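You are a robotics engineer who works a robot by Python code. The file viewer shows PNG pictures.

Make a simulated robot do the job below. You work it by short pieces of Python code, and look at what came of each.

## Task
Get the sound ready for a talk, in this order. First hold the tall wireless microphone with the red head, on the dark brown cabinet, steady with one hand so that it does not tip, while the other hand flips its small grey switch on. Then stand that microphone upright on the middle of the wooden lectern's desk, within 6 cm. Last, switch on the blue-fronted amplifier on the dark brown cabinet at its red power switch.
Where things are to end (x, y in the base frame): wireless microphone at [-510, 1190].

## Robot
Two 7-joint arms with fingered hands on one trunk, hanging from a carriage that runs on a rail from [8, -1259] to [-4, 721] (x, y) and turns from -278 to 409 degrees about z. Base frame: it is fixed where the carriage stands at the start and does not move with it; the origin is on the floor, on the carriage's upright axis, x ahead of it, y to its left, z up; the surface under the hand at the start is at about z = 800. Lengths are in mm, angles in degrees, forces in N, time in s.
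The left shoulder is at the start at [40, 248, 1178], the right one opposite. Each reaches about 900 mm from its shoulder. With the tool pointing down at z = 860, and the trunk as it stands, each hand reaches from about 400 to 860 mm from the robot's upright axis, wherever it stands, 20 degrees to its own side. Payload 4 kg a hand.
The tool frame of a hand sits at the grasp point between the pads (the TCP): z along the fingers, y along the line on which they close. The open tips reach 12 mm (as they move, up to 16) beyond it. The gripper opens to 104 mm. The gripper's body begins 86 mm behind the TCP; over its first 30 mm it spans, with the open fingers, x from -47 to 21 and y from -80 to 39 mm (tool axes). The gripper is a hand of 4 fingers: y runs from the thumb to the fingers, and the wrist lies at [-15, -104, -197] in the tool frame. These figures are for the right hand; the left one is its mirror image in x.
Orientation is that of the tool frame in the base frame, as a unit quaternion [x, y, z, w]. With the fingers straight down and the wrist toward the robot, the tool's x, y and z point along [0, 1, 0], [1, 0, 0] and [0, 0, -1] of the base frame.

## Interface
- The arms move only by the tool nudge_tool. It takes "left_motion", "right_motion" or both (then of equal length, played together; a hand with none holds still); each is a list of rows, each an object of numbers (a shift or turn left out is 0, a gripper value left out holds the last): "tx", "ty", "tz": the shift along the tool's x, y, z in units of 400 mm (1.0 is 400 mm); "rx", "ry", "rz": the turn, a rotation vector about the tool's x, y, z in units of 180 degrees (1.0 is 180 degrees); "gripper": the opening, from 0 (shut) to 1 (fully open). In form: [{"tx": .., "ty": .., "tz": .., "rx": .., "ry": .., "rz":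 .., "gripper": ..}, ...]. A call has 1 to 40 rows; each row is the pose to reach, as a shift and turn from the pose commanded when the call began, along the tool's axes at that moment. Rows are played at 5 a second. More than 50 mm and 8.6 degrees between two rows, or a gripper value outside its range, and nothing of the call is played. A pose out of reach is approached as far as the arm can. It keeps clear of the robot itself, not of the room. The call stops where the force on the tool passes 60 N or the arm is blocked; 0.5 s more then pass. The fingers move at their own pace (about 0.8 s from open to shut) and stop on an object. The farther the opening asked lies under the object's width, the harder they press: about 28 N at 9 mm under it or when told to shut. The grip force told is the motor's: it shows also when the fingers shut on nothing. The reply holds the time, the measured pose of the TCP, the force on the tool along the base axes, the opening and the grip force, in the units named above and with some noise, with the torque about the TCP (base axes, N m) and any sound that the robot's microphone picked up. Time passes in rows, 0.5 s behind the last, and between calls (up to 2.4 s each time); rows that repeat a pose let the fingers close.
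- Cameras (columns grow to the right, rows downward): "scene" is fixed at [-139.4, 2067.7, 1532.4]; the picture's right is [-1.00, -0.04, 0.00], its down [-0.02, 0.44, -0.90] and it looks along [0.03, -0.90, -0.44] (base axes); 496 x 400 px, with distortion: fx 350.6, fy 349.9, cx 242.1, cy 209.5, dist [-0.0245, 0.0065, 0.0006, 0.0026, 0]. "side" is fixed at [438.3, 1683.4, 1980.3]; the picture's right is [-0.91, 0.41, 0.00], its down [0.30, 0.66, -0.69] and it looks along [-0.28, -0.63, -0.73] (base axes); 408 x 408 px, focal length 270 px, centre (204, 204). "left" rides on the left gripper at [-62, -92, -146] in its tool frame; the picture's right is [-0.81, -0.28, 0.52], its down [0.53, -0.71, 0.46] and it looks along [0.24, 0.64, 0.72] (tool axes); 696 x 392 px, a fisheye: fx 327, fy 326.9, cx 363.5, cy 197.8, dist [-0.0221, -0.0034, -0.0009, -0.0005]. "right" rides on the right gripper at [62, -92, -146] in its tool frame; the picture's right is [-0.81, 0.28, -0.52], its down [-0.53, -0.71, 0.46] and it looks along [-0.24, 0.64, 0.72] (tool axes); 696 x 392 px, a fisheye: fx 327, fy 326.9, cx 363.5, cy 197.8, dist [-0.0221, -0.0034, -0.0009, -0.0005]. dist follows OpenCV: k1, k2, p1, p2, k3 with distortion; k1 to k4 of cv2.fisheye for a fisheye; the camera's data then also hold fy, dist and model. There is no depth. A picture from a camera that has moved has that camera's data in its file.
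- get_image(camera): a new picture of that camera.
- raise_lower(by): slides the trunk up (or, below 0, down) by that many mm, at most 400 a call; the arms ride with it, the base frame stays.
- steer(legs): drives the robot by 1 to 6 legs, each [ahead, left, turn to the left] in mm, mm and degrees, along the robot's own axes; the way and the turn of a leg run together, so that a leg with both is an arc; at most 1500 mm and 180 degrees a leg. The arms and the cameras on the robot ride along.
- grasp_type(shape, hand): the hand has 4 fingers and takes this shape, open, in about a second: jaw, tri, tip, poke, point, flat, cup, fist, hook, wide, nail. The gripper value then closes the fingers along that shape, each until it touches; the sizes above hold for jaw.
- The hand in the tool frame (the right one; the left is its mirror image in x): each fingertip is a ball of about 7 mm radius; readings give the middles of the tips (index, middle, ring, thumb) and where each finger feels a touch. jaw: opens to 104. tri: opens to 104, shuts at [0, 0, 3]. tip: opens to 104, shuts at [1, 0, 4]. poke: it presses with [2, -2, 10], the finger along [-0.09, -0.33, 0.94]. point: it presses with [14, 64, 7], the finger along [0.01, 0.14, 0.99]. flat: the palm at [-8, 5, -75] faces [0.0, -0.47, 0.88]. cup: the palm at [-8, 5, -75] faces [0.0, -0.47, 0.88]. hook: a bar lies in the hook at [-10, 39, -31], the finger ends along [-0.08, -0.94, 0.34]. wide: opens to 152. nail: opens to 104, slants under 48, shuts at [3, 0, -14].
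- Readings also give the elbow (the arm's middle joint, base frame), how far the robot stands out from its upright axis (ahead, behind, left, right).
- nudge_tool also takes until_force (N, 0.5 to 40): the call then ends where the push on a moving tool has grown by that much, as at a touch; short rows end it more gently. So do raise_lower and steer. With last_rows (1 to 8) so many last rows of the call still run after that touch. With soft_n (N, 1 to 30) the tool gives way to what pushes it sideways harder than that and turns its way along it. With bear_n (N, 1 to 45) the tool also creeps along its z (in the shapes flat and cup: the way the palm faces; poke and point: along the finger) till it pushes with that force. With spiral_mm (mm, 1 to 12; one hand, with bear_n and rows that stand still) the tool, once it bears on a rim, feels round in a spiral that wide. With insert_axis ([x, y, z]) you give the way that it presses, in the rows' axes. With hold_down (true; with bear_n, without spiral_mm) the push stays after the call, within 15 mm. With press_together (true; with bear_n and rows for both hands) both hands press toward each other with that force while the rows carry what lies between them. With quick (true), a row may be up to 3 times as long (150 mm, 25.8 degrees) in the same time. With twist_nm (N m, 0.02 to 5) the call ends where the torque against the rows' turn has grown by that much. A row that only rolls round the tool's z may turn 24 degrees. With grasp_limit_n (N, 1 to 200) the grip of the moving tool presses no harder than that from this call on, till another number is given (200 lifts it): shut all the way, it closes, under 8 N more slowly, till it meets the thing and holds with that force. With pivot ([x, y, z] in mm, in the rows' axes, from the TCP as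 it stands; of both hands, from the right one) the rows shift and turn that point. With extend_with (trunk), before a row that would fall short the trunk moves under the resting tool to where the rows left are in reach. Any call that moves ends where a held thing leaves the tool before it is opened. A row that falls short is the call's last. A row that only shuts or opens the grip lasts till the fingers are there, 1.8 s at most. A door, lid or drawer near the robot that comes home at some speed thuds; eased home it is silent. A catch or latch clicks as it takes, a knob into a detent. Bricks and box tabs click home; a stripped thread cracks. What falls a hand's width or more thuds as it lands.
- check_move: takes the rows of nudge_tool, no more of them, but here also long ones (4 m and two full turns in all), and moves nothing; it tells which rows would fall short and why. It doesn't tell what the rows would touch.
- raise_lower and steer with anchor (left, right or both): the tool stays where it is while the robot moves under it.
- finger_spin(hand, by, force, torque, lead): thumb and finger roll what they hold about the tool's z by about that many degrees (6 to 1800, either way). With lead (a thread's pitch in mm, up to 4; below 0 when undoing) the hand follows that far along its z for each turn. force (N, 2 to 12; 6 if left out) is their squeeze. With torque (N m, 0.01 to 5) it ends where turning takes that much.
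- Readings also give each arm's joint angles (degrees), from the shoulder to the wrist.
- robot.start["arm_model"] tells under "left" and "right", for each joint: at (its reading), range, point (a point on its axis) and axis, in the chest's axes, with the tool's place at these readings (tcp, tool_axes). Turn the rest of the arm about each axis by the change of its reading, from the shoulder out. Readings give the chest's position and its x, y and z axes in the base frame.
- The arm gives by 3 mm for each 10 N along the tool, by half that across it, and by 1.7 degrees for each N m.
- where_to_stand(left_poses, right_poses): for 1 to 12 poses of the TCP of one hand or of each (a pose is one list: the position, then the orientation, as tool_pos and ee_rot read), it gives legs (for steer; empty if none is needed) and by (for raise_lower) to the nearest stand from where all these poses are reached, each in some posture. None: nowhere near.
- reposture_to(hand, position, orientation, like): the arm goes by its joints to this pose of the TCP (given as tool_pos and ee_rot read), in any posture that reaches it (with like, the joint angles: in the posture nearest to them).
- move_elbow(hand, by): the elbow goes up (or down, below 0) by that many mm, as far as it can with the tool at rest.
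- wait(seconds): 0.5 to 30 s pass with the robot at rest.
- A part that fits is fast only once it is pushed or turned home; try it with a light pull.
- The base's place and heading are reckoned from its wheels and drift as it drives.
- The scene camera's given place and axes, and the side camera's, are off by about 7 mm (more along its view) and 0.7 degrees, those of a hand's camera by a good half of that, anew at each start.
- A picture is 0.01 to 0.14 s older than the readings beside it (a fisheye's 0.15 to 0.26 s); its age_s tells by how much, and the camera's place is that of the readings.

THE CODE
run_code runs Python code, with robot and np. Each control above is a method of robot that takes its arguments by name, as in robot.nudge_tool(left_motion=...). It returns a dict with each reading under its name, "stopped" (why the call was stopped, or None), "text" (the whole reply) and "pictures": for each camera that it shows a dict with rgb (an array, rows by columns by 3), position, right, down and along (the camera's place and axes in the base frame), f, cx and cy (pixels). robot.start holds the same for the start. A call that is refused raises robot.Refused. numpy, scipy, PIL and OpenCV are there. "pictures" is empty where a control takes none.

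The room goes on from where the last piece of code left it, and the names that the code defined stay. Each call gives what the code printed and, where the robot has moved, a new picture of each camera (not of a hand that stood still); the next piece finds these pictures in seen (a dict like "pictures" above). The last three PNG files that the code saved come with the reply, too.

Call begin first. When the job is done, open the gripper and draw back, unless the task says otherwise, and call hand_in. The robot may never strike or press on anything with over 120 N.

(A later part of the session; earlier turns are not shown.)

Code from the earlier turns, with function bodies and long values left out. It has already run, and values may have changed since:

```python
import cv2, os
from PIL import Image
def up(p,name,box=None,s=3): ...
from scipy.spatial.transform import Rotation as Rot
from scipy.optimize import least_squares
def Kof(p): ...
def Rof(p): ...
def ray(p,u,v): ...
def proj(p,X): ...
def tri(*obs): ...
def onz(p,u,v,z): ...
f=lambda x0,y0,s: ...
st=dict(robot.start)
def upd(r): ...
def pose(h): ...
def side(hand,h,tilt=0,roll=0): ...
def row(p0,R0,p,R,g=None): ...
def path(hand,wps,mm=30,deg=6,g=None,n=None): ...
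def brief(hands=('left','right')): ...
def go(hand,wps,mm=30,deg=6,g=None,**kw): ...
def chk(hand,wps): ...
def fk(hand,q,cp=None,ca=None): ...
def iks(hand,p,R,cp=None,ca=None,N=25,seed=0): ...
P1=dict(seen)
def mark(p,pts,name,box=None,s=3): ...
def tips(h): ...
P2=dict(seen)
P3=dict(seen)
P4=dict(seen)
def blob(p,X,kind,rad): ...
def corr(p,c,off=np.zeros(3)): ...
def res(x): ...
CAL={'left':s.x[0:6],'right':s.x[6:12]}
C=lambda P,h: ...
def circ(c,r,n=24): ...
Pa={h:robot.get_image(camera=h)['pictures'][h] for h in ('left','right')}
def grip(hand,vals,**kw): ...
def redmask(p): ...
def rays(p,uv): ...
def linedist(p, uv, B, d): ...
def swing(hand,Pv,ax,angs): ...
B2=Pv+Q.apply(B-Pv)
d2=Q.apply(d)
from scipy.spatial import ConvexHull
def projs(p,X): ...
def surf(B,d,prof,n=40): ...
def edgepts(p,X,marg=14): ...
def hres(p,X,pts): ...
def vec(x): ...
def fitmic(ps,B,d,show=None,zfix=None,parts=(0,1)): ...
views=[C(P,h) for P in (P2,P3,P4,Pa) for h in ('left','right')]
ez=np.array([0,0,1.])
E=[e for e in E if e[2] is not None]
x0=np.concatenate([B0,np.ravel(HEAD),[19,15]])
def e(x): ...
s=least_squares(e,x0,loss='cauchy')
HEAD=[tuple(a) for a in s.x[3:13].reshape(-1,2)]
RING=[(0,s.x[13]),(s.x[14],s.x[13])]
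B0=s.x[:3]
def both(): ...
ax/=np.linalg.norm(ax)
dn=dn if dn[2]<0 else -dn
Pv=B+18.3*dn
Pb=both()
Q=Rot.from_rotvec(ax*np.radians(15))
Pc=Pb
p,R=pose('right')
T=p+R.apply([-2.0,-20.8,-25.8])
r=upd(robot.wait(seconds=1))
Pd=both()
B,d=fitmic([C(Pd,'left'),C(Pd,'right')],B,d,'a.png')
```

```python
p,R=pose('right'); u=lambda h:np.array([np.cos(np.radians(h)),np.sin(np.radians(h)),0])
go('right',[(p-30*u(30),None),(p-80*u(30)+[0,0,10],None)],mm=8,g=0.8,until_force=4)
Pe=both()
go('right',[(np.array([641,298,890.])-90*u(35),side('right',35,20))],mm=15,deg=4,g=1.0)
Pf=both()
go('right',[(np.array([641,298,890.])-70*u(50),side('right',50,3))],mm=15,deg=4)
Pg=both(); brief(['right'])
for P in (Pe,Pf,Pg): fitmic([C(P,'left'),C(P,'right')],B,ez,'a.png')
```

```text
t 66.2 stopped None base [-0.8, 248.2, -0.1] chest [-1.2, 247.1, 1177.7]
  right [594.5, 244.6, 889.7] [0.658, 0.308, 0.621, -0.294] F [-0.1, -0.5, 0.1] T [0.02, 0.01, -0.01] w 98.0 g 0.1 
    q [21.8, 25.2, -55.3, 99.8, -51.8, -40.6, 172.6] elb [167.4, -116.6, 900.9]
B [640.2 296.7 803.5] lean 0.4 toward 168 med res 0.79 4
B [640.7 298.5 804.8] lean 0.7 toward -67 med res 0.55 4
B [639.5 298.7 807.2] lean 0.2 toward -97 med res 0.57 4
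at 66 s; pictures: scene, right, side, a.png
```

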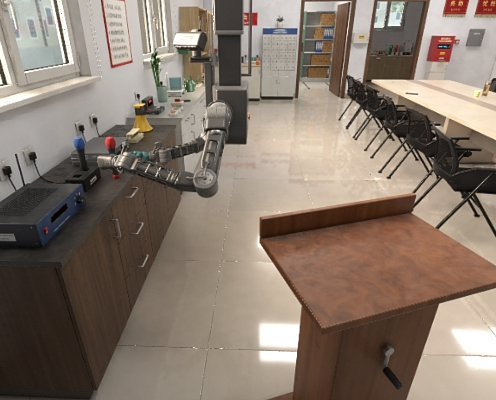

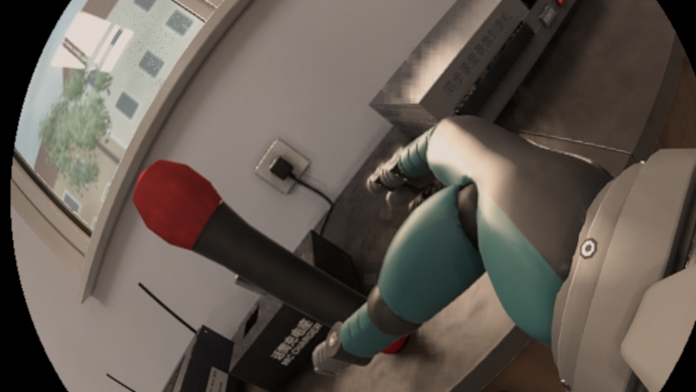

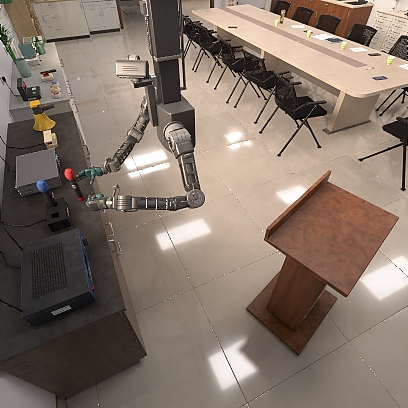

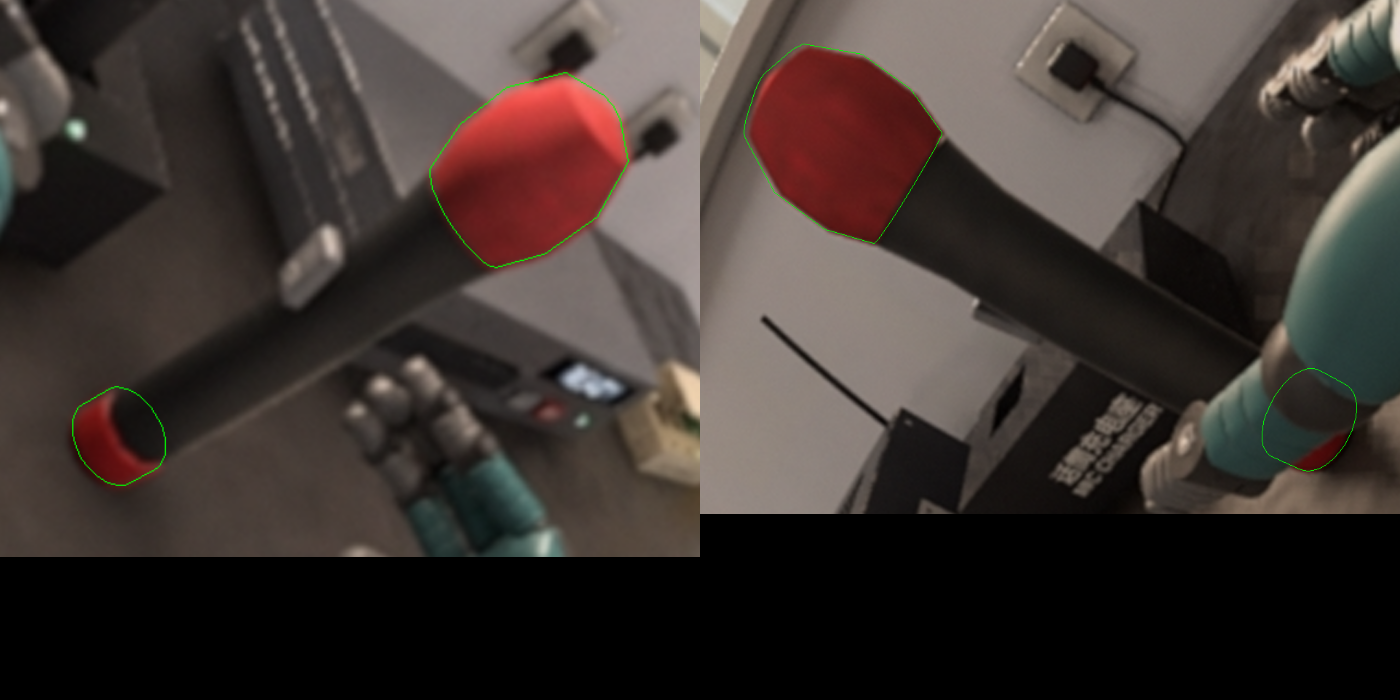

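```python
V=[(P,h,0) for P in (P2,P3,P4,Pa) for h in ('left','right')]+[(P,'right',1) for P in (Pd,Pe,Pf,Pg)]+[(Pg,'left',1),(Pe,'left',1),(P1,'right',0),(P1,'left',0)]
Bs=[B0,np.array([640.3,298,805])]
E=[]
for j,(P,h,k) in enumerate(V):
    for i,pr in enumerate((HEAD,RING)):
        q=edgepts(C(P,h),surf(Bs[k],ez,pr))
        if q is not None: E.append((j,i,q[::2]))
LED=np.array([730.7,359.4,869.3]); O=[]
for j,(P,h,k) in enumerate(V):
    b=blob(C(P,h),LED,'led',6)
    if b is not None and b[1]>5: O.append((j,b[0]))
print(len(E),len(O))
x0=np.concatenate([CAL['left'],CAL['right'],Bs[0],Bs[1][:2],np.ravel(HEAD),[RING[1][1],RING[1][0]],LED,np.zeros(6*len(V))])
def e(x):
    cal={'left':x[:6],'right':x[6:12]}; bs=[x[12:15],np.array([x[15],x[16],x[14]])]; prs=(x[17:27].reshape(-1,2),[(0,x[27]),(x[28],x[27])]); nz=x[32:].reshape(-1,6)
    cams=[corr(P[h],cal[h]+nz[j]) for j,(P,h,k) in enumerate(V)]
    sf={(k,i):surf(bs[k],ez,prs[i],24) for k in (0,1) for i in (0,1)}
    out=[hres(cams[j],sf[V[j][2],i],q)/1.0 for j,i,q in E]+[(proj(cams[j],x[29:32])-uv)/.5 for j,uv in O]
    out+=[x[0:3]/.35,x[3:6]/3,x[6:9]/.35,x[9:12]/3,(x[17:29]-x0[17:29])/3,(nz/[.1,.1,.1,.6,.6,.6]).ravel()]
    return np.concatenate(out)
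s=least_squares(e,x0,loss='soft_l1',max_nfev=15); np.set_printoptions(precision=2); print(s.x[:32],np.median(np.abs(s.fun)))
cov=np.linalg.inv(s.jac.T@s.jac); print(np.sqrt(np.diag(cov))[:17]); print(np.abs(s.x[32:].reshape(-1,6)).max(0)); np.set_printoptions(precision=1)
CAL={'left':s.x[:6],'right':s.x[6:12]}; HEAD=[tuple(a) for a in s.x[17:27].reshape(-1,2)]; RING=[(0,s.x[27]),(s.x[28],s.x[27])]
M=np.array([s.x[15],s.x[16],s.x[14]])
Bc,dc=fitmic([C(Pc,'left'),C(Pc,'right')],M,ez); w=T-Bc; print('touch dist',np.linalg.norm(w-dc*(w@dc)))
up(Pg['left'],'a.png',(400,290,470,350),12); up(Pf['right'],'b.png',(200,200,320,320),8); up(Pe['right'],'c.png',(200,160,360,320),6)
for h in (55,75,95):
    for q in iks('right',M+[0,0,85],side('right',h,3),N=10): print(h,q,fk('right',q)[2][[3,5]].round().tolist())
```

```text
31 14
[  0.49  -0.34  -0.12  -1.     2.94  -1.79  -0.08  -0.48  -0.05  -1.92
  -0.5   -1.89 625.06 286.83 806.22 638.34 298.55 170.03  21.   184.64
  25.68 203.99  25.89 222.69  17.94 228.67   4.36  18.08  15.36 727.77
 360.15 871.56] 0.2901997297204346
[0.17 0.15 0.13 1.24 1.66 1.48 0.1  0.13 0.1  0.94 0.86 1.49 1.31 0.94
 1.17 1.28 0.99]
[0.24 0.11 0.65 1.19 0.9  1.41]
B [639.1 298.1 805.5] lean 0.3 toward -83 med res 0.38 4
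touch dist 17.905460425957298
55 [   5.   -20.9  -10.4   87.  -158.2   10.8 -133.1] [[95.0, 120.0, 880.0], [439.0, 196.0, 887.0]]
55 [ 16.    4.5 -36.8  87.  -50.2 -20.9 150.8] [[152.0, -8.0, 872.0], [439.0, 196.0, 887.0]]
55 [ 27.4  15.5 -54.4  87.  128.   32.5  -8.7] [[202.0, -64.0, 903.0], [439.0, 196.0, 887.0]]
55 [  67.5   21.8 -107.8   87.   -35.8  -58.2 -152.7] [[324.0, -94.0, 1050.0], [439.0, 196.0, 887.0]]
55 [  9.8  -6.  -24.8  87.  -35.5 -13.  122. ] [[121.0, 46.0, 866.0], [439.0, 196.0, 887.0]]
75 [  23.5   12.9  -38.2   82.  -125.5    6.8 -122.3] [[189.0, -55.0, 893.0], [486.0, 135.0, 887.0]]
75 [ 25.   14.6 -41.   82.   43.9  -5.2  71.1] [[195.0, -64.0, 898.0], [486.0, 135.0, 887.0]]
75 [ 43.1  26.4 -70.   82.  113.2  15.1  26.1] [[254.0, -120.0, 963.0], [486.0, 135.0, 887.0]]
75 [  62.9   28.2  -98.5   82.   -63.2  -30.2 -135.8] [[304.0, -128.0, 1037.0], [486.0, 135.0, 887.0]]
75 [ 20.7   9.1 -32.6  82.   63.8 -10.5  43. ] [[177.0, -36.0, 885.0], [486.0, 135.0, 887.0]]
95 [ 62.6  26.  -93.7  67.3  41.3  24.1 116.2] [[309.0, -116.0, 1035.0], [552.0, 92.0, 887.0]]
95 [ 26.1  -1.  -14.4  67.3  89.1 -44.6   4.7] [[208.0, 12.0, 900.0], [552.0, 92.0, 887.0]]
95 [  70.6   24.7 -107.6   67.3 -119.3  -29.4  -73.3] [[325.0, -110.0, 1067.0], [552.0, 92.0, 887.0]]
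at 66 s; pictures: a.png, b.png, c.png
```

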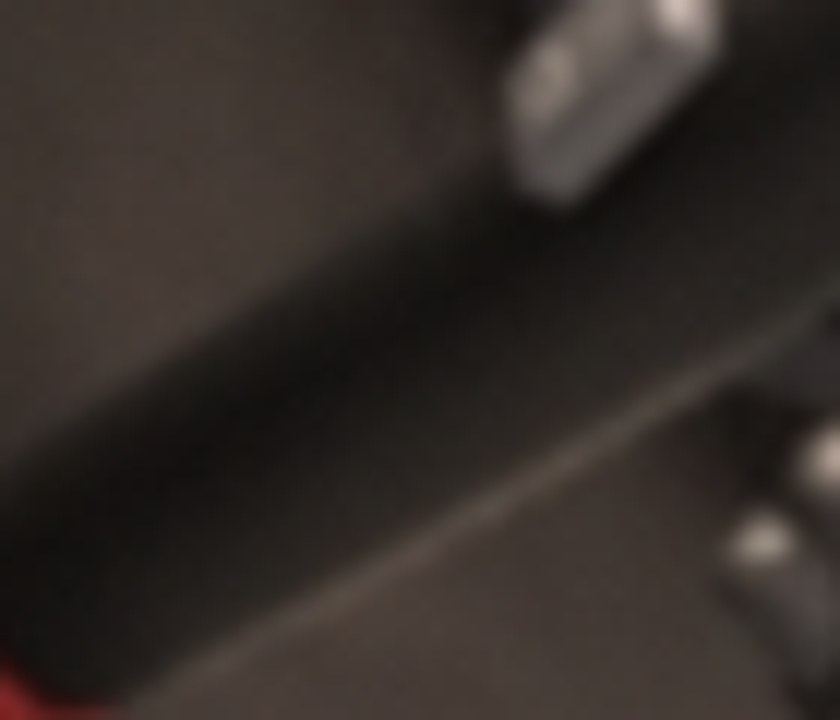

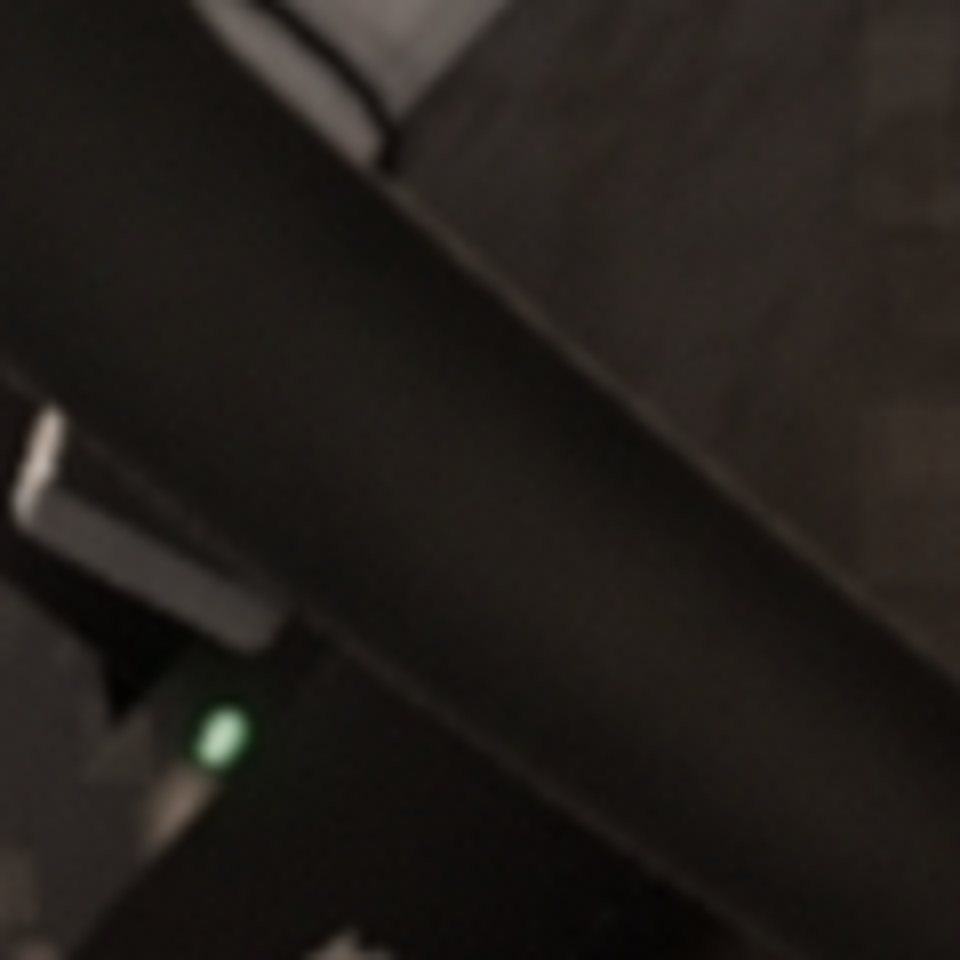

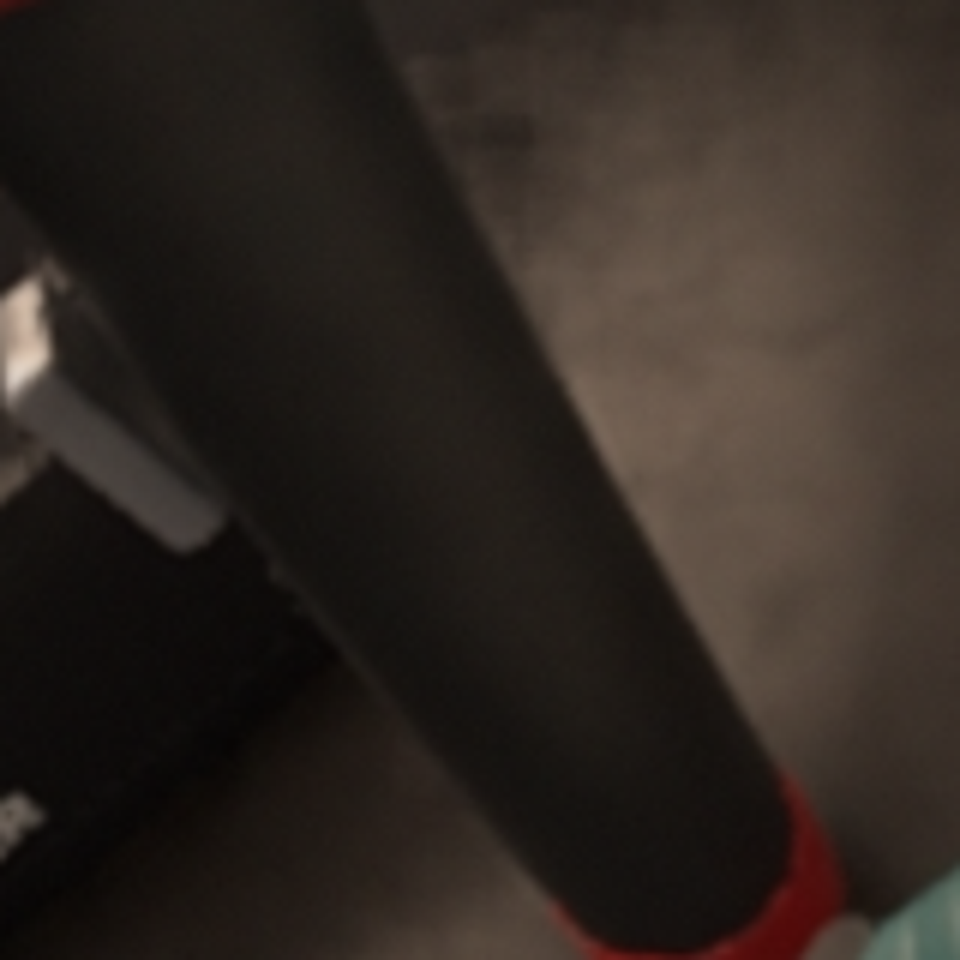

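```python
go('right',[([540,170,920],side('right',50,12)),([510,110,1100],side('right',50,15))],mm=25)
upd(robot.raise_lower(by=90)); brief()
RS=side('right',50,5); ps=np.array([520.,120,1170])
for q in iks('right',ps,RS,N=14): print(q,fk('right',q)[2][[3,5]].round().tolist())
```

```text
t 70.7 stopped None base [-0.8, 248.2, -0.1] chest [-1.5, 247.6, 1267.7]
  left [561.0, 520.1, 1080.9] [0.484, 0.63, -0.368, 0.483] F [-0.8, 0.1, 0.8] T [0.01, -0.02, -0.02] w 0.0 g 0.1 
    q [-0.6, 48.8, 1.8, 109.6, 93.5, -34.0, 37.9] elb [68.4, 738.0, 1056.7]
  right [509.4, 110.3, 1191.2] [0.72, 0.334, 0.552, -0.257] F [0.8, 0.6, 0.0] T [0.0, 0.01, -0.01] w 98.0 g 0.1 
    q [25.5, 55.7, -32.3, 143.7, 6.3, -63.7, 137.7] elb [143.8, -260.9, 1102.4]
[ 13.2  48.1 -29.8 139.5 -10.7 -51.6 143.4] [[117.0, -232.0, 1052.0], [313.0, 36.0, 1172.0]]
[ 56.7  66.9 -75.5 139.5 163.4  58.2  -4.3] [[172.0, -288.0, 1189.0], [313.0, 36.0, 1172.0]]
[ -0.9  16.6 -12.4 139.5   1.1 -48.9 102.2] [[64.0, -87.0, 954.0], [313.0, 36.0, 1172.0]]
[  97.5   65.  -117.5  139.5  -17.7  -62.8 -167.3] [[201.0, -283.0, 1275.0], [313.0, 36.0, 1172.0]]
at 71 s; pictures: scene, right, left, side
```

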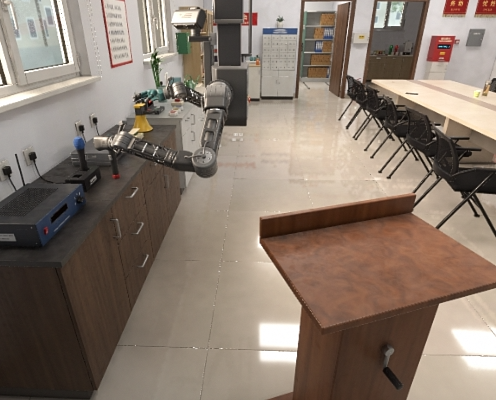

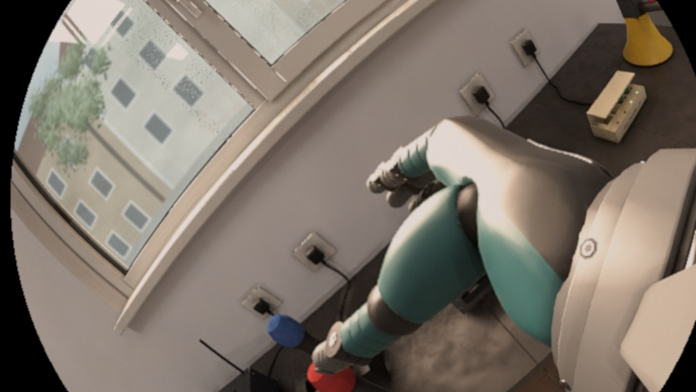

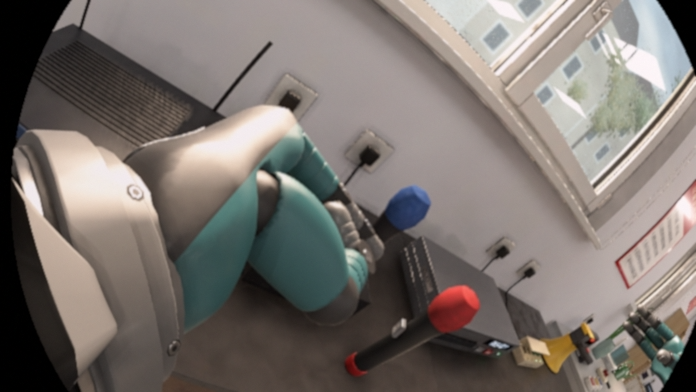

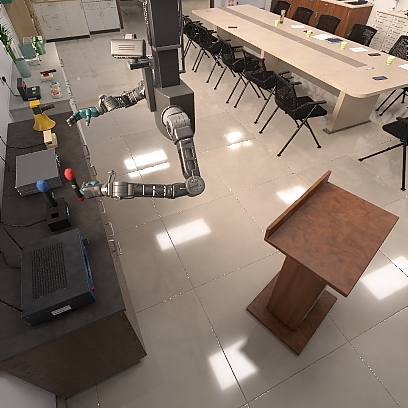

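```python
RS=side('right',68,3); ps=np.array([560.,90,1170])
sol=iks('right',ps,RS,N=14)
for q in sol: print(q,fk('right',q)[2][[3,5]].round().tolist())
r=upd(robot.reposture_to(hand='right',position=ps.tolist(),orientation=RS.as_quat().tolist(),like=[50,65,-60,128,145,30,10]))
brief()
RG=side('right',62,3); G=M+[0,0,82]
chk('right',[(G-110*u(62)+[0,0,60],RG),(G-110*u(62),RG),(G,RG),(G,side('right',80,3)),(G,side('right',95,3))])
```

```text
[   6.7   30.7   -4.5  124.7 -130.9   36.2 -101.1] [[102.0, -164.0, 993.0], [389.0, -54.0, 1165.0]]
[  8.   39.7  -9.3 124.7  45.4 -29.9  89.4] [[104.0, -204.0, 1021.0], [389.0, -54.0, 1165.0]]
[ 82.7  74.2 -99.7 124.7 144.2  23.1  25.4] [[154.0, -305.0, 1248.0], [389.0, -54.0, 1165.0]]
[  6.3  25.1  -1.8 124.7  50.2 -40.2  73.4] [[101.0, -137.0, 978.0], [389.0, -54.0, 1165.0]]
[  89.9   73.7 -107.6  124.7  -38.1  -24.2 -150.8] [[158.0, -304.0, 1258.0], [389.0, -54.0, 1165.0]]
t 74.9 stopped None base [-0.8, 248.2, -0.1] chest [-0.5, 248.0, 1265.9]
  left [562.1, 520.2, 1082.0] [0.484, 0.63, -0.367, 0.484] F [0.1, 0.0, 0.2] T [0.0, 0.01, 0.03] w 0.0 g 0.0 
    q [-0.5, 49.0, 1.9, 109.8, 93.4, -34.1, 38.3] elb [64.5, 739.4, 1053.8]
  right [559.3, 90.4, 1169.6] [0.601, 0.405, 0.57, -0.386] F [-0.5, -0.6, 0.3] T [0.01, 0.0, 0.01] w 98.0 g 0.1 
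    q [53.3, 73.2, -67.6, 124.7, 157.3, 19.3, 6.4] elb [141.7, -305.6, 1202.5]
every row is in reach
right fingertips at the last pose, as now bent (base frame): [[698.0, 306.0, 894.0], [698.0, 306.0, 877.0], [700.0, 301.0, 861.0], [580.0, 293.0, 888.0]]
at 75 s; pictures: scene, right, side
```

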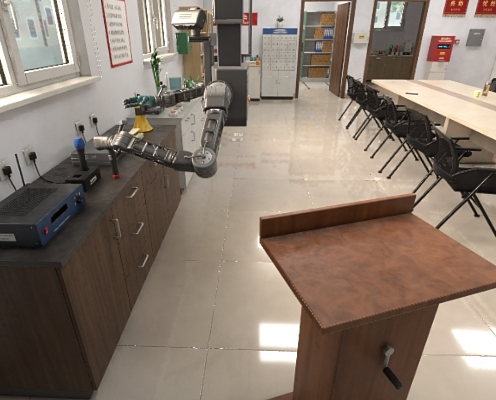

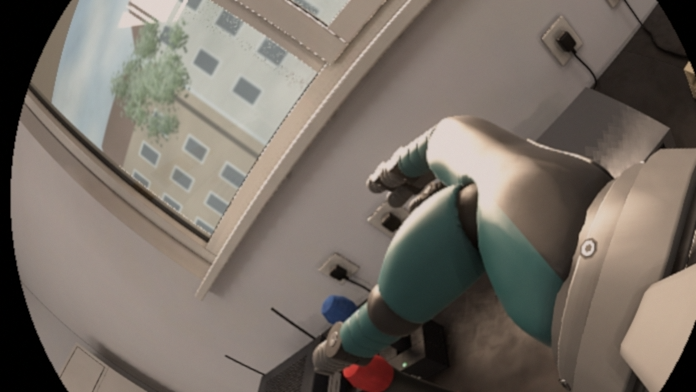

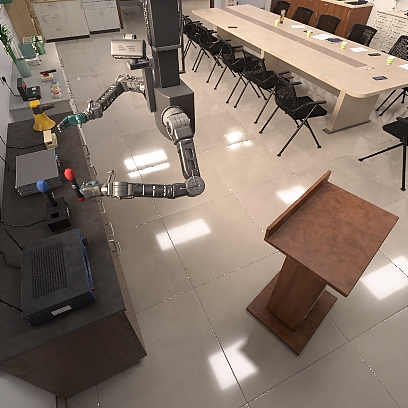

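```python
go('right',[(G-120*u(62)+[0,0,90],RG),(G-110*u(62),RG)],mm=20)
RL=side('left',-92,8)
chk('left',[([630,440,965],RL)])
go('left',[([610,470,1010],RL),([630,440,965],RL)],mm=15,deg=4,until_force=5); brief()
Ph=both(); B,d=fitmic([C(Ph,'left'),C(Ph,'right')],M,ez,'a.png')
c=proj(C(Ph,'left'),M+[8,18,118]).astype(int); print(c); up(Ph['left'],'b.png',(c[0]-35,c[1]-35,c[0]+35,c[1]+35),12)
```

```text
every row is in reach
left fingertips at the last pose, as now bent (base frame): [[629.0, 436.0, 966.0], [627.0, 488.0, 962.0], [624.0, 499.0, 948.0], [627.0, 480.0, 976.0]]
t 85.2 stopped None base [-0.8, 248.2, -0.1] chest [-0.4, 247.9, 1265.9]
  left [628.1, 440.1, 964.0] [0.542, 0.525, -0.472, 0.455] F [0.0, -0.9, 0.1] T [0.02, 0.01, -0.01] w 0.0 g 0.1 
    q [22.4, 25.0, -9.8, 70.0, 108.7, -55.0, 0.0] elb [179.1, 631.5, 1004.5]
  right [589.7, 199.4, 888.2] [0.621, 0.374, 0.591, -0.355] F [0.7, 0.3, -0.6] T [0.01, -0.02, 0.0] w 98.0 g 0.0 
    q [28.2, 34.8, -68.1, 86.8, 100.4, 30.3, 34.3] elb [182.3, -161.5, 1020.6]
B [639.1 296.1 804.5] lean 0.2 toward -177 med res 0.35 3
[408 285]
at 85 s; pictures: scene, right, left, side, a.png, b.png
```

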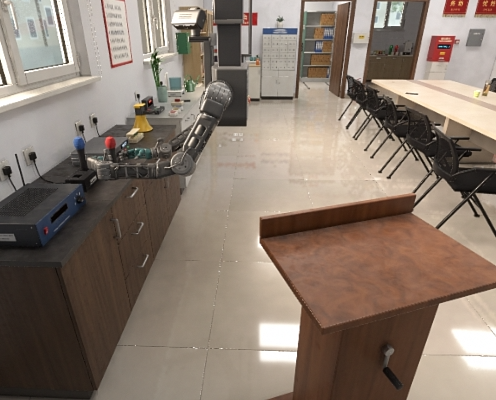

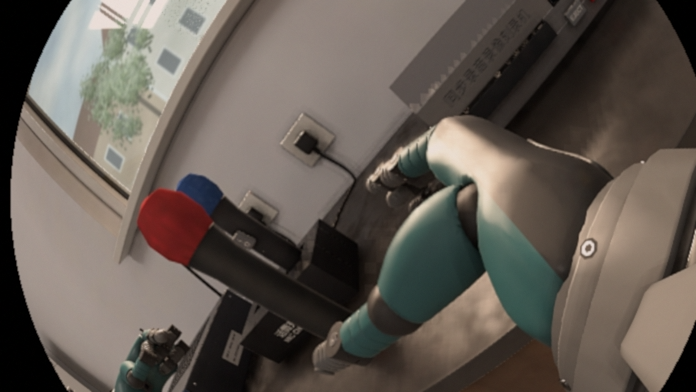

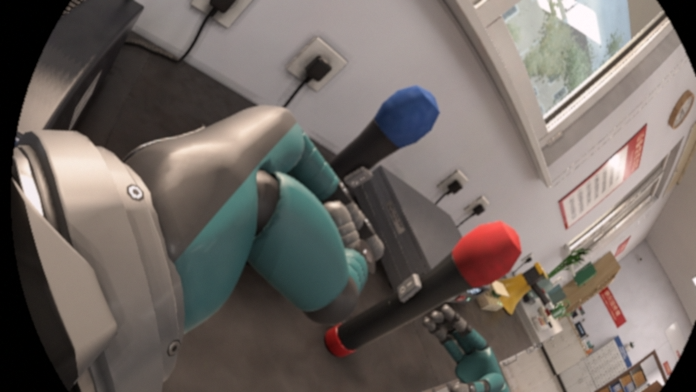

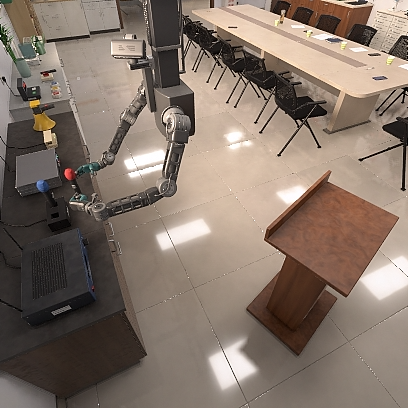

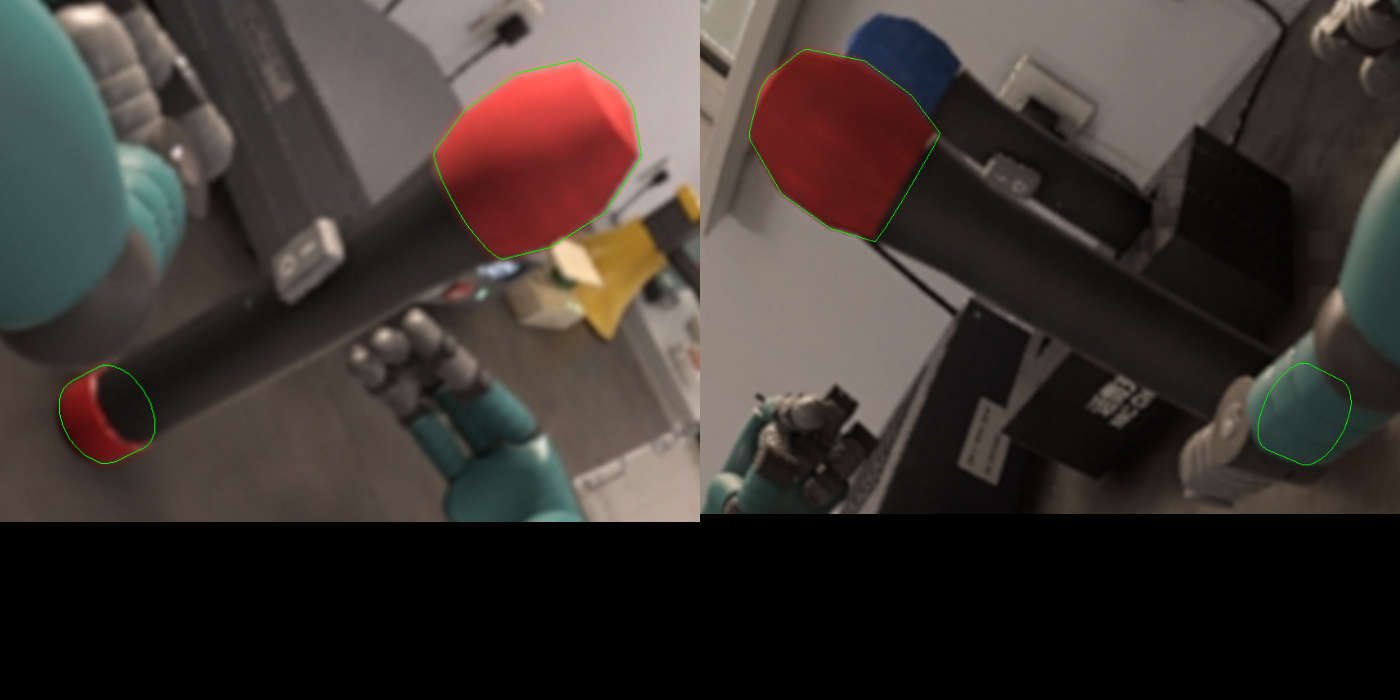

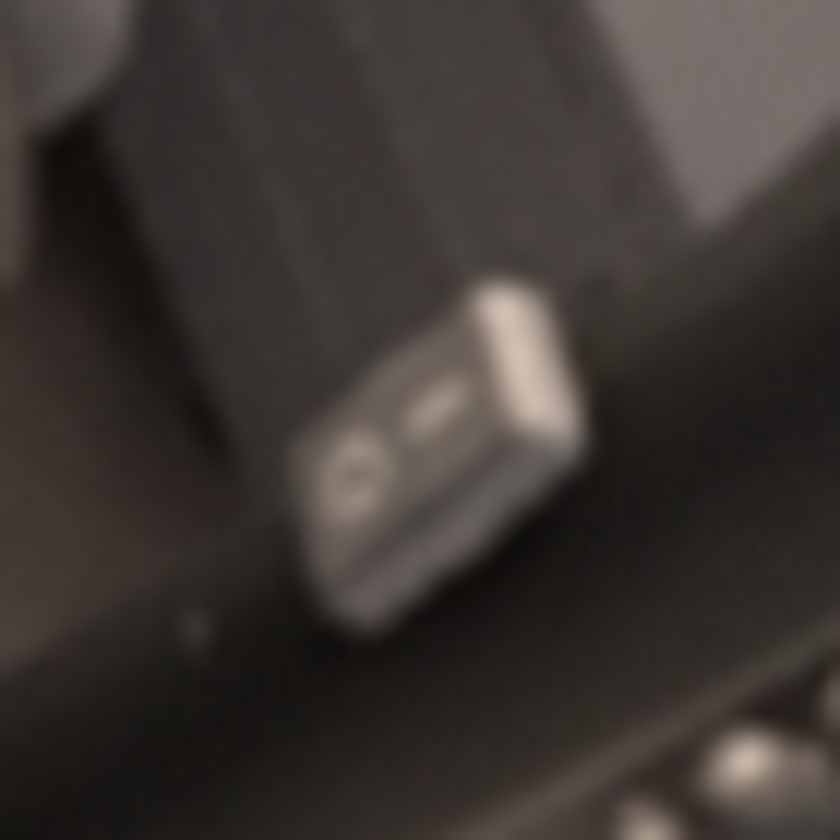

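```python
g1=f(373,250,12); g2=f(200,200,8); g3=f(200,160,6)
# corner signs: (out, left, top)
CO=[(C(Ph,'left'),g1,[((1,-1,1),(470,298)),((1,1,1),(522,440)),((1,1,-1),(322,600)),((1,-1,-1),(292,452)),((-1,1,1),(590,445)),((-1,-1,1),(528,280)),((-1,1,-1),(368,640))]),
(C(Pf,'right'),g2,[((1,1,1),(12,510)),((-1,1,1),(45,478)),((1,1,-1),(252,655)),((-1,1,-1),(285,615)),((-1,-1,1),(60,405))]),
(C(Pe,'right'),g3,[((1,1,1),(5,405)),((-1,1,1),(52,368)),((1,1,-1),(183,556)),((-1,1,-1),(228,518)),((-1,-1,1),(45,265))])]
def rock(x,sg,B=None):
    th,rho,s0,al,t,w,l=x[:7]; B=M if B is None else B; n=u(th); lf=u(th+90); a=np.radians(al)
    up_=ez*np.cos(a)+n*np.sin(a); no=n*np.cos(a)-ez*np.sin(a)
    return B+rho*n+s0*ez+sg[0]*t/2*no+sg[1]*w/2*lf+sg[2]*l/2*up_
def e(x): return np.concatenate([proj(p,rock(x,sg)+x[7+3*j:10+3*j])-np.array(g(*uv)) for j,(p,g,cs) in enumerate(CO) for sg,uv in cs]+[x[7:]/1.5])
s=least_squares(e,[60,22,120,12,4,16,26]+[0]*9); RK=s.x[:7]; print(s.x,np.abs(s.fun).max())
print('top outer',rock(RK,(1,0,1))-M,'bottom outer',rock(RK,(1,0,-1))-M)
o,dd=ray(C(Ph,'left'),*g1(197,625)); print('lamp',min([(np.linalg.norm(np.cross(M+16.5*u(RK[0])+[0,0,z]-o,dd)),z) for z in range(60,110)]))
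```

```text
[ 73.8  20.9 118.8  11.3   5.6  14.9  24.9   0.1   0.2  -0.9   0.5  -0.4
   0.8  -0.5   0.2   0.1] 1.9405185114090955
top outer [  7.3  25.1 130.5] bottom outer [  5.9  20.4 106.1]
lamp (np.float64(0.8800844023246553), 92)
at 85 s; pictures: none, as the robot has not moved
```

```python
RG=side('right',74,0); G=np.array([638.7,298,805.5+85])-3.5*u(74)
go('right',[(G-80*u(74),RG)],mm=15,deg=3,g=0.85)
go('right',[(G-30*u(74),RG),(G,RG)],mm=8,until_force=3)
grip('right',[.7,.6,.5,.5,.5]); upd(robot.wait(seconds=.5)); brief(['right'])
def intool(B,d,xs=(-28,0,6)):
    p,R=pose('right'); Bt=R.inv().apply(B-p); dt=R.inv().apply(d); print('axis in tool',[np.round(Bt+dt*(x-Bt[0])/dt[0],1).tolist() for x in xs],'foot',Bt); return Bt,dt
Pi=both(); B,d=fitmic([C(Pi,'left'),C(Pi,'right')],M,ez,'a.png'); intool(B,d); intool(M,ez); print(st['right_fingertips'])
mark(C(Pi,'left'),tips('right'),'b.png',(310,220,520,380),5)
```

```text
t 93.1 stopped None base [-0.8, 248.2, -0.1] chest [-1.3, 247.3, 1267.6]
  right [636.2, 294.8, 890.2] [0.562, 0.425, 0.566, -0.428] F [-0.9, 0.3, -0.3] T [0.0, 0.01, -0.02] w 52.2 g 0.1 
    q [42.2, 19.8, -78.7, 63.7, 75.4, 26.8, 68.0] elb [252.8, -82.7, 1038.9]
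B [638.5 298.1 805.8] lean 0.3 toward -112 med res 0.41 4
axis in tool [[-28.0, 1.2, 3.2], [0.0, 1.2, 3.3], [6.0, 1.2, 3.3]] foot [-84.4   1.3   3.1]
axis in tool [[-28.0, 1.0, 4.0], [0.0, 1.0, 4.2], [6.0, 1.0, 4.2]] foot [-84.    1.    3.6]
[[6.4, 33.6, 3.8], [-10.7, 32.5, 4.2], [-26.9, 33.8, -0.2], [-0.1, -34.1, 3.6]]
at 93 s; pictures: scene, right, side, a.png, b.png
```

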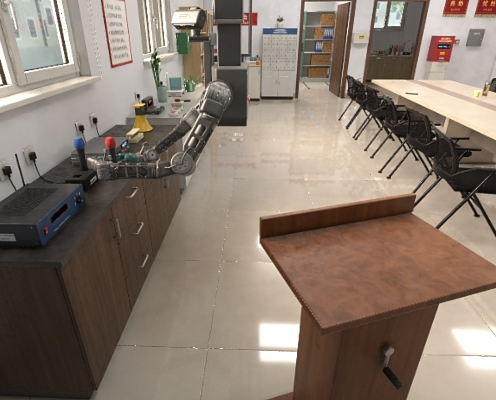

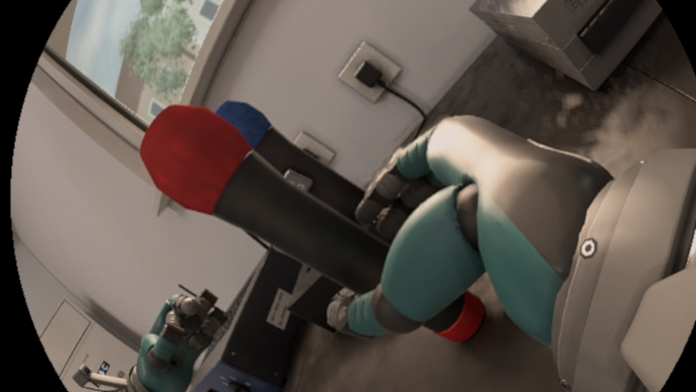

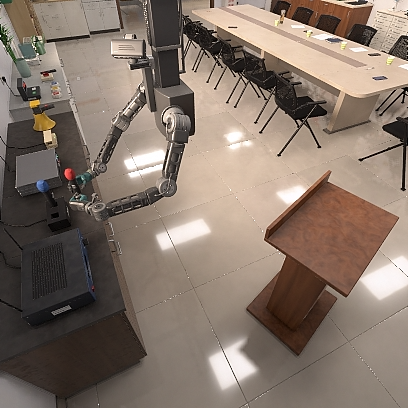

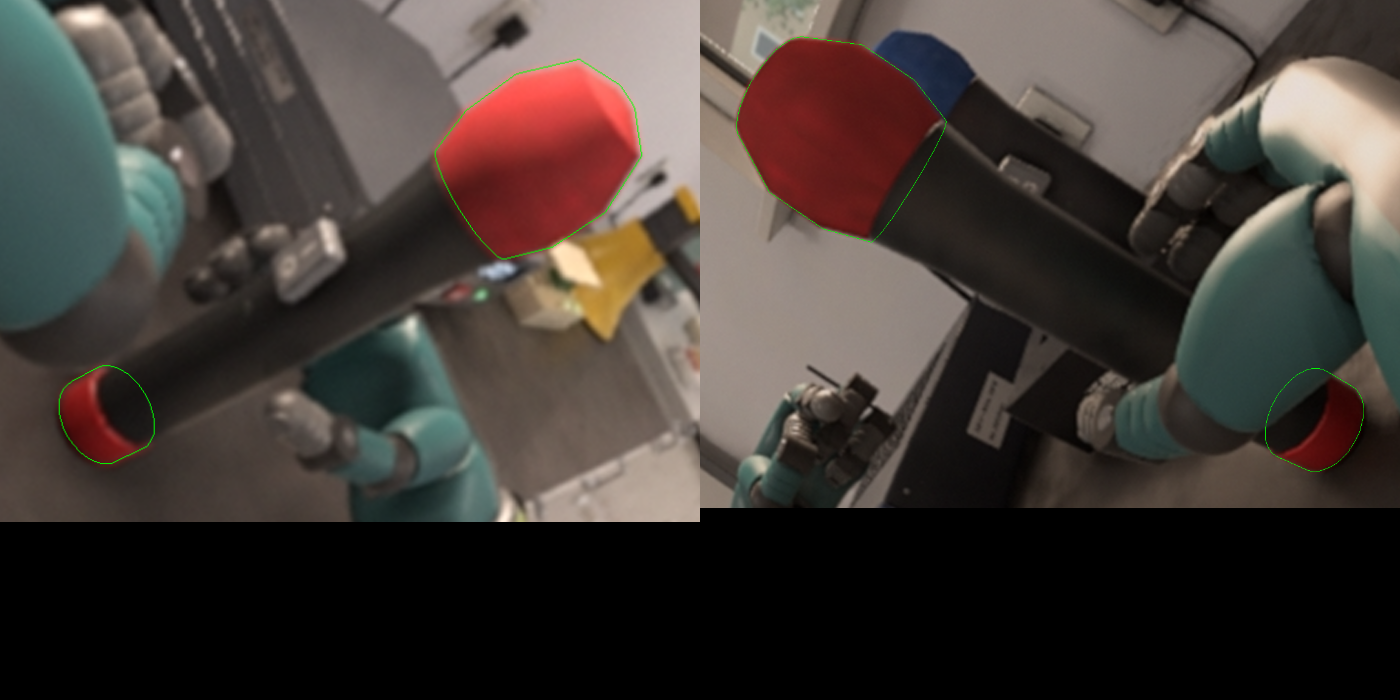

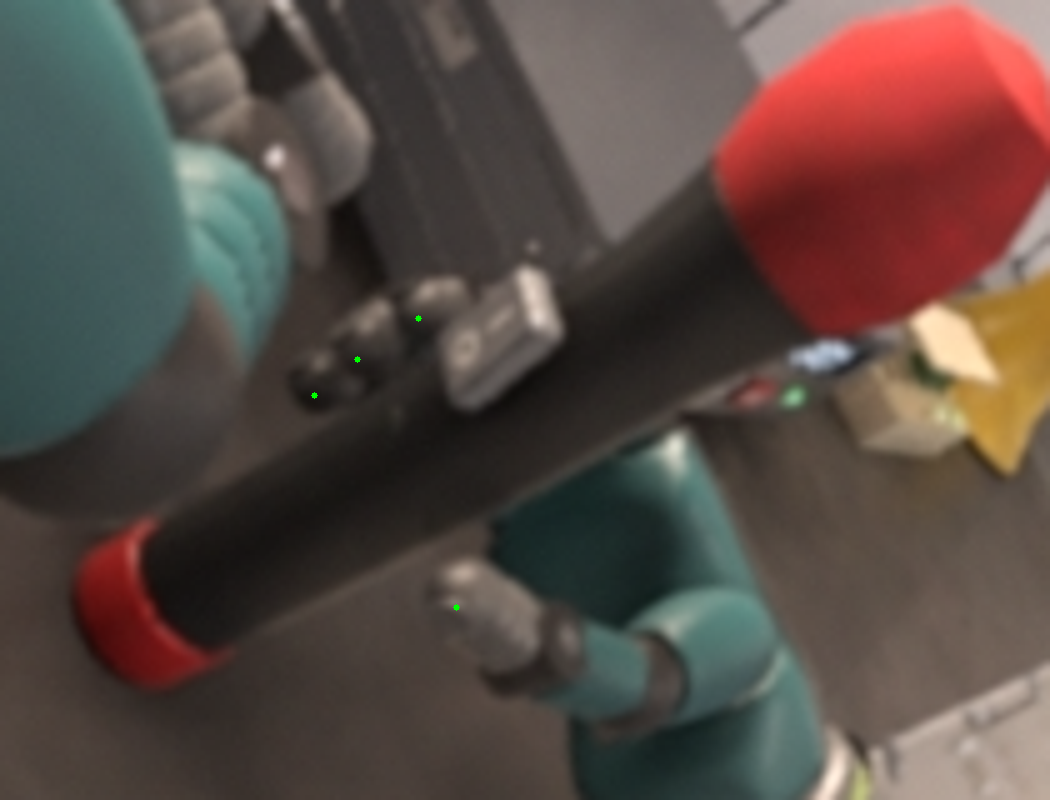

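```python
r=upd(robot.nudge_tool(right_motion=[{'ty':1/400,'gripper':.42},{'ty':1/400,'gripper':.38},{'ty':1/400,'gripper':.38}]))
r=grip('right',[.34,.3,.25,.2,.2,.2],grasp_limit_n=6); brief(['right']); print(r.get('right_touch'),r['right_fingertips'])
Pi=both(); B,d=fitmic([C(Pi,'left'),C(Pi,'right')],M,ez,'a.png'); intool(B,d)
```

```text
t 96.2 stopped None base [-0.8, 248.2, -0.1] chest [-1.3, 247.3, 1267.6]
  right [637.1, 293.3, 891.5] [0.562, 0.426, 0.567, -0.426] F [0.1, 0.5, 0.3] T [0.0, -0.04, 0.01] w 32.4 g 6.2 
    q [42.3, 19.7, -78.8, 63.4, 75.2, 26.9, 68.2] elb [255.6, -81.6, 1035.9]
[[5.9, 17.9, 3.1], [-11.2, 18.5, 3.0], [-27.5, 17.4, 2.2], [0.7, -16.3, 3.5]] [[6.2, 22.5, 3.8], [-11.4, 24.4, 3.6], [-27.3, 23.0, 0.5], [-0.9, -21.6, 3.8]]
B [640. 297. 806.] lean 0.2 toward -121 med res 0.31 4
axis in tool [[-28.0, 1.6, 4.0], [0.0, 1.7, 4.1], [6.0, 1.7, 4.1]] foot [-85.6   1.4   3.9]
at 96 s; pictures: scene, right, side, a.png
```

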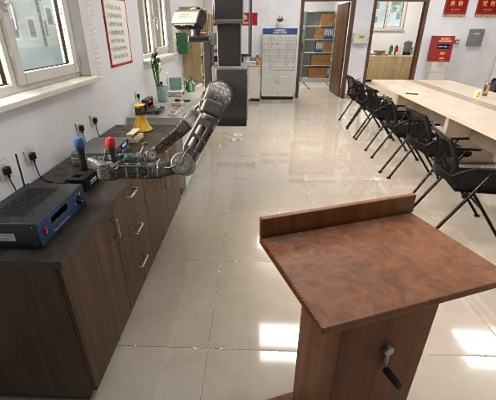

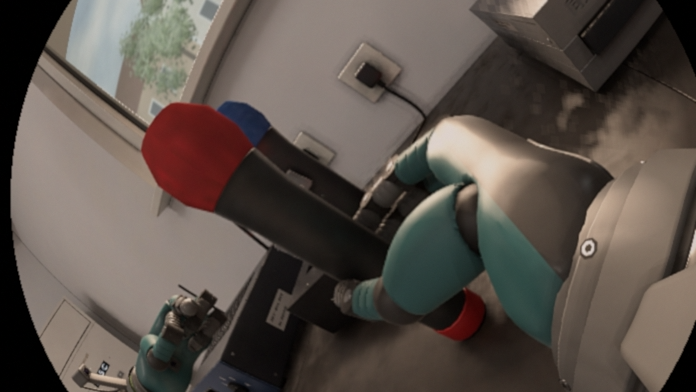

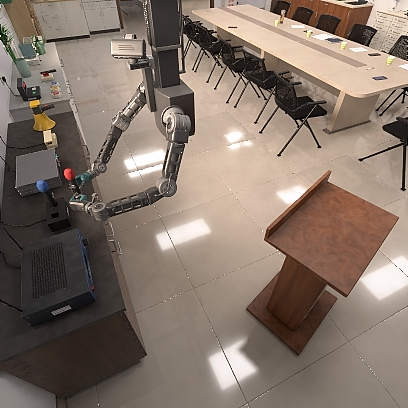

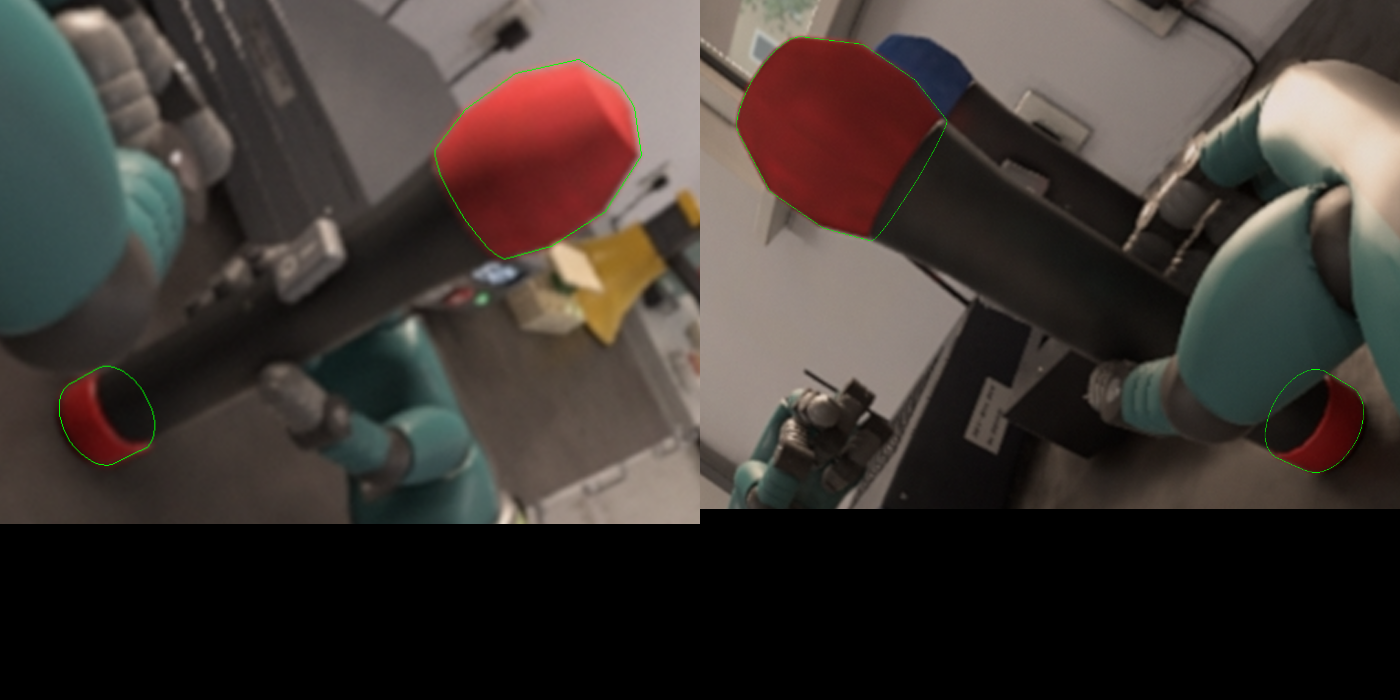

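```python
for lim in (11,16,21):
    r=grip('right',[.15,.15,.15],grasp_limit_n=lim); print(lim,r['stopped'],r['right_width'],r['right_grasp_force'],r.get('right_touch'),r['right_fingertips'],r['right_ft_torque'])
    t=r.get('right_touch')
    if r['stopped'] or not t or any(x is None for x in t) or abs(t[3][2]-3.5)>3: break
Pi=both(); B,d=fitmic([C(Pi,'left'),C(Pi,'right')],M,ez,'a.png'); intool(B,d); brief()
```

```text
11 None 30.3 11.0 [[5.5, 18.3, 2.8], [-11.0, 18.1, 3.3], [-26.5, 18.3, 0.4], [-0.6, -16.4, 2.8]] [[6.2, 22.5, 3.8], [-10.4, 23.1, 3.3], [-27.5, 22.4, 0.8], [0.4, -21.7, 3.1]] [-0.06, -0.1, 0.02]
16 None 30.4 15.7 [[6.3, 18.1, 2.8], [-11.3, 18.7, 2.9], [-27.7, 17.8, 1.0], [0.5, -15.5, 3.4]] [[6.2, 22.5, 3.8], [-10.4, 23.1, 3.3], [-27.9, 22.6, 0.2], [0.4, -21.7, 3.1]] [-0.01, -0.06, 0.0]
21 None 29.0 21.3 [[6.0, 18.6, 2.7], [-10.8, 17.5, 2.7], [-27.1, 18.2, 0.6], [-0.3, -15.5, 2.9]] [[4.4, 22.8, 3.9], [-10.4, 23.1, 3.3], [-26.7, 23.2, 0.4], [0.4, -21.7, 3.1]] [-0.02, -0.09, 0.0]
B [639.9 297.1 806.1] lean 0.4 toward -45 med res 0.31 4
axis in tool [[-28.0, 1.8, 3.9], [0.0, 2.2, 4.0], [6.0, 2.2, 4.0]] foot [-85.6   1.1   3.8]
t 98.4 stopped None base [-0.8, 248.2, -0.1] chest [-1.2, 247.3, 1267.6]
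  left [628.1, 440.4, 964.1] [0.542, 0.525, -0.472, 0.455] F [-0.3, 0.6, 0.3] T [0.01, 0.03, -0.01] w 0.0 g 0.1 
    q [22.4, 25.0, -9.8, 69.9, 108.7, -55.0, -0.1] elb [179.1, 631.5, 1004.5]
  right [637.2, 293.4, 891.7] [0.561, 0.427, 0.567, -0.426] F [0.6, -0.3, 0.1] T [-0.02, -0.09, 0.0] w 29.0 g 21.3 
    q [42.4, 19.7, -78.8, 63.3, 75.1, 27.0, 68.3] elb [256.4, -85.2, 1038.2]
at 98 s; pictures: scene, right, side, a.png
```

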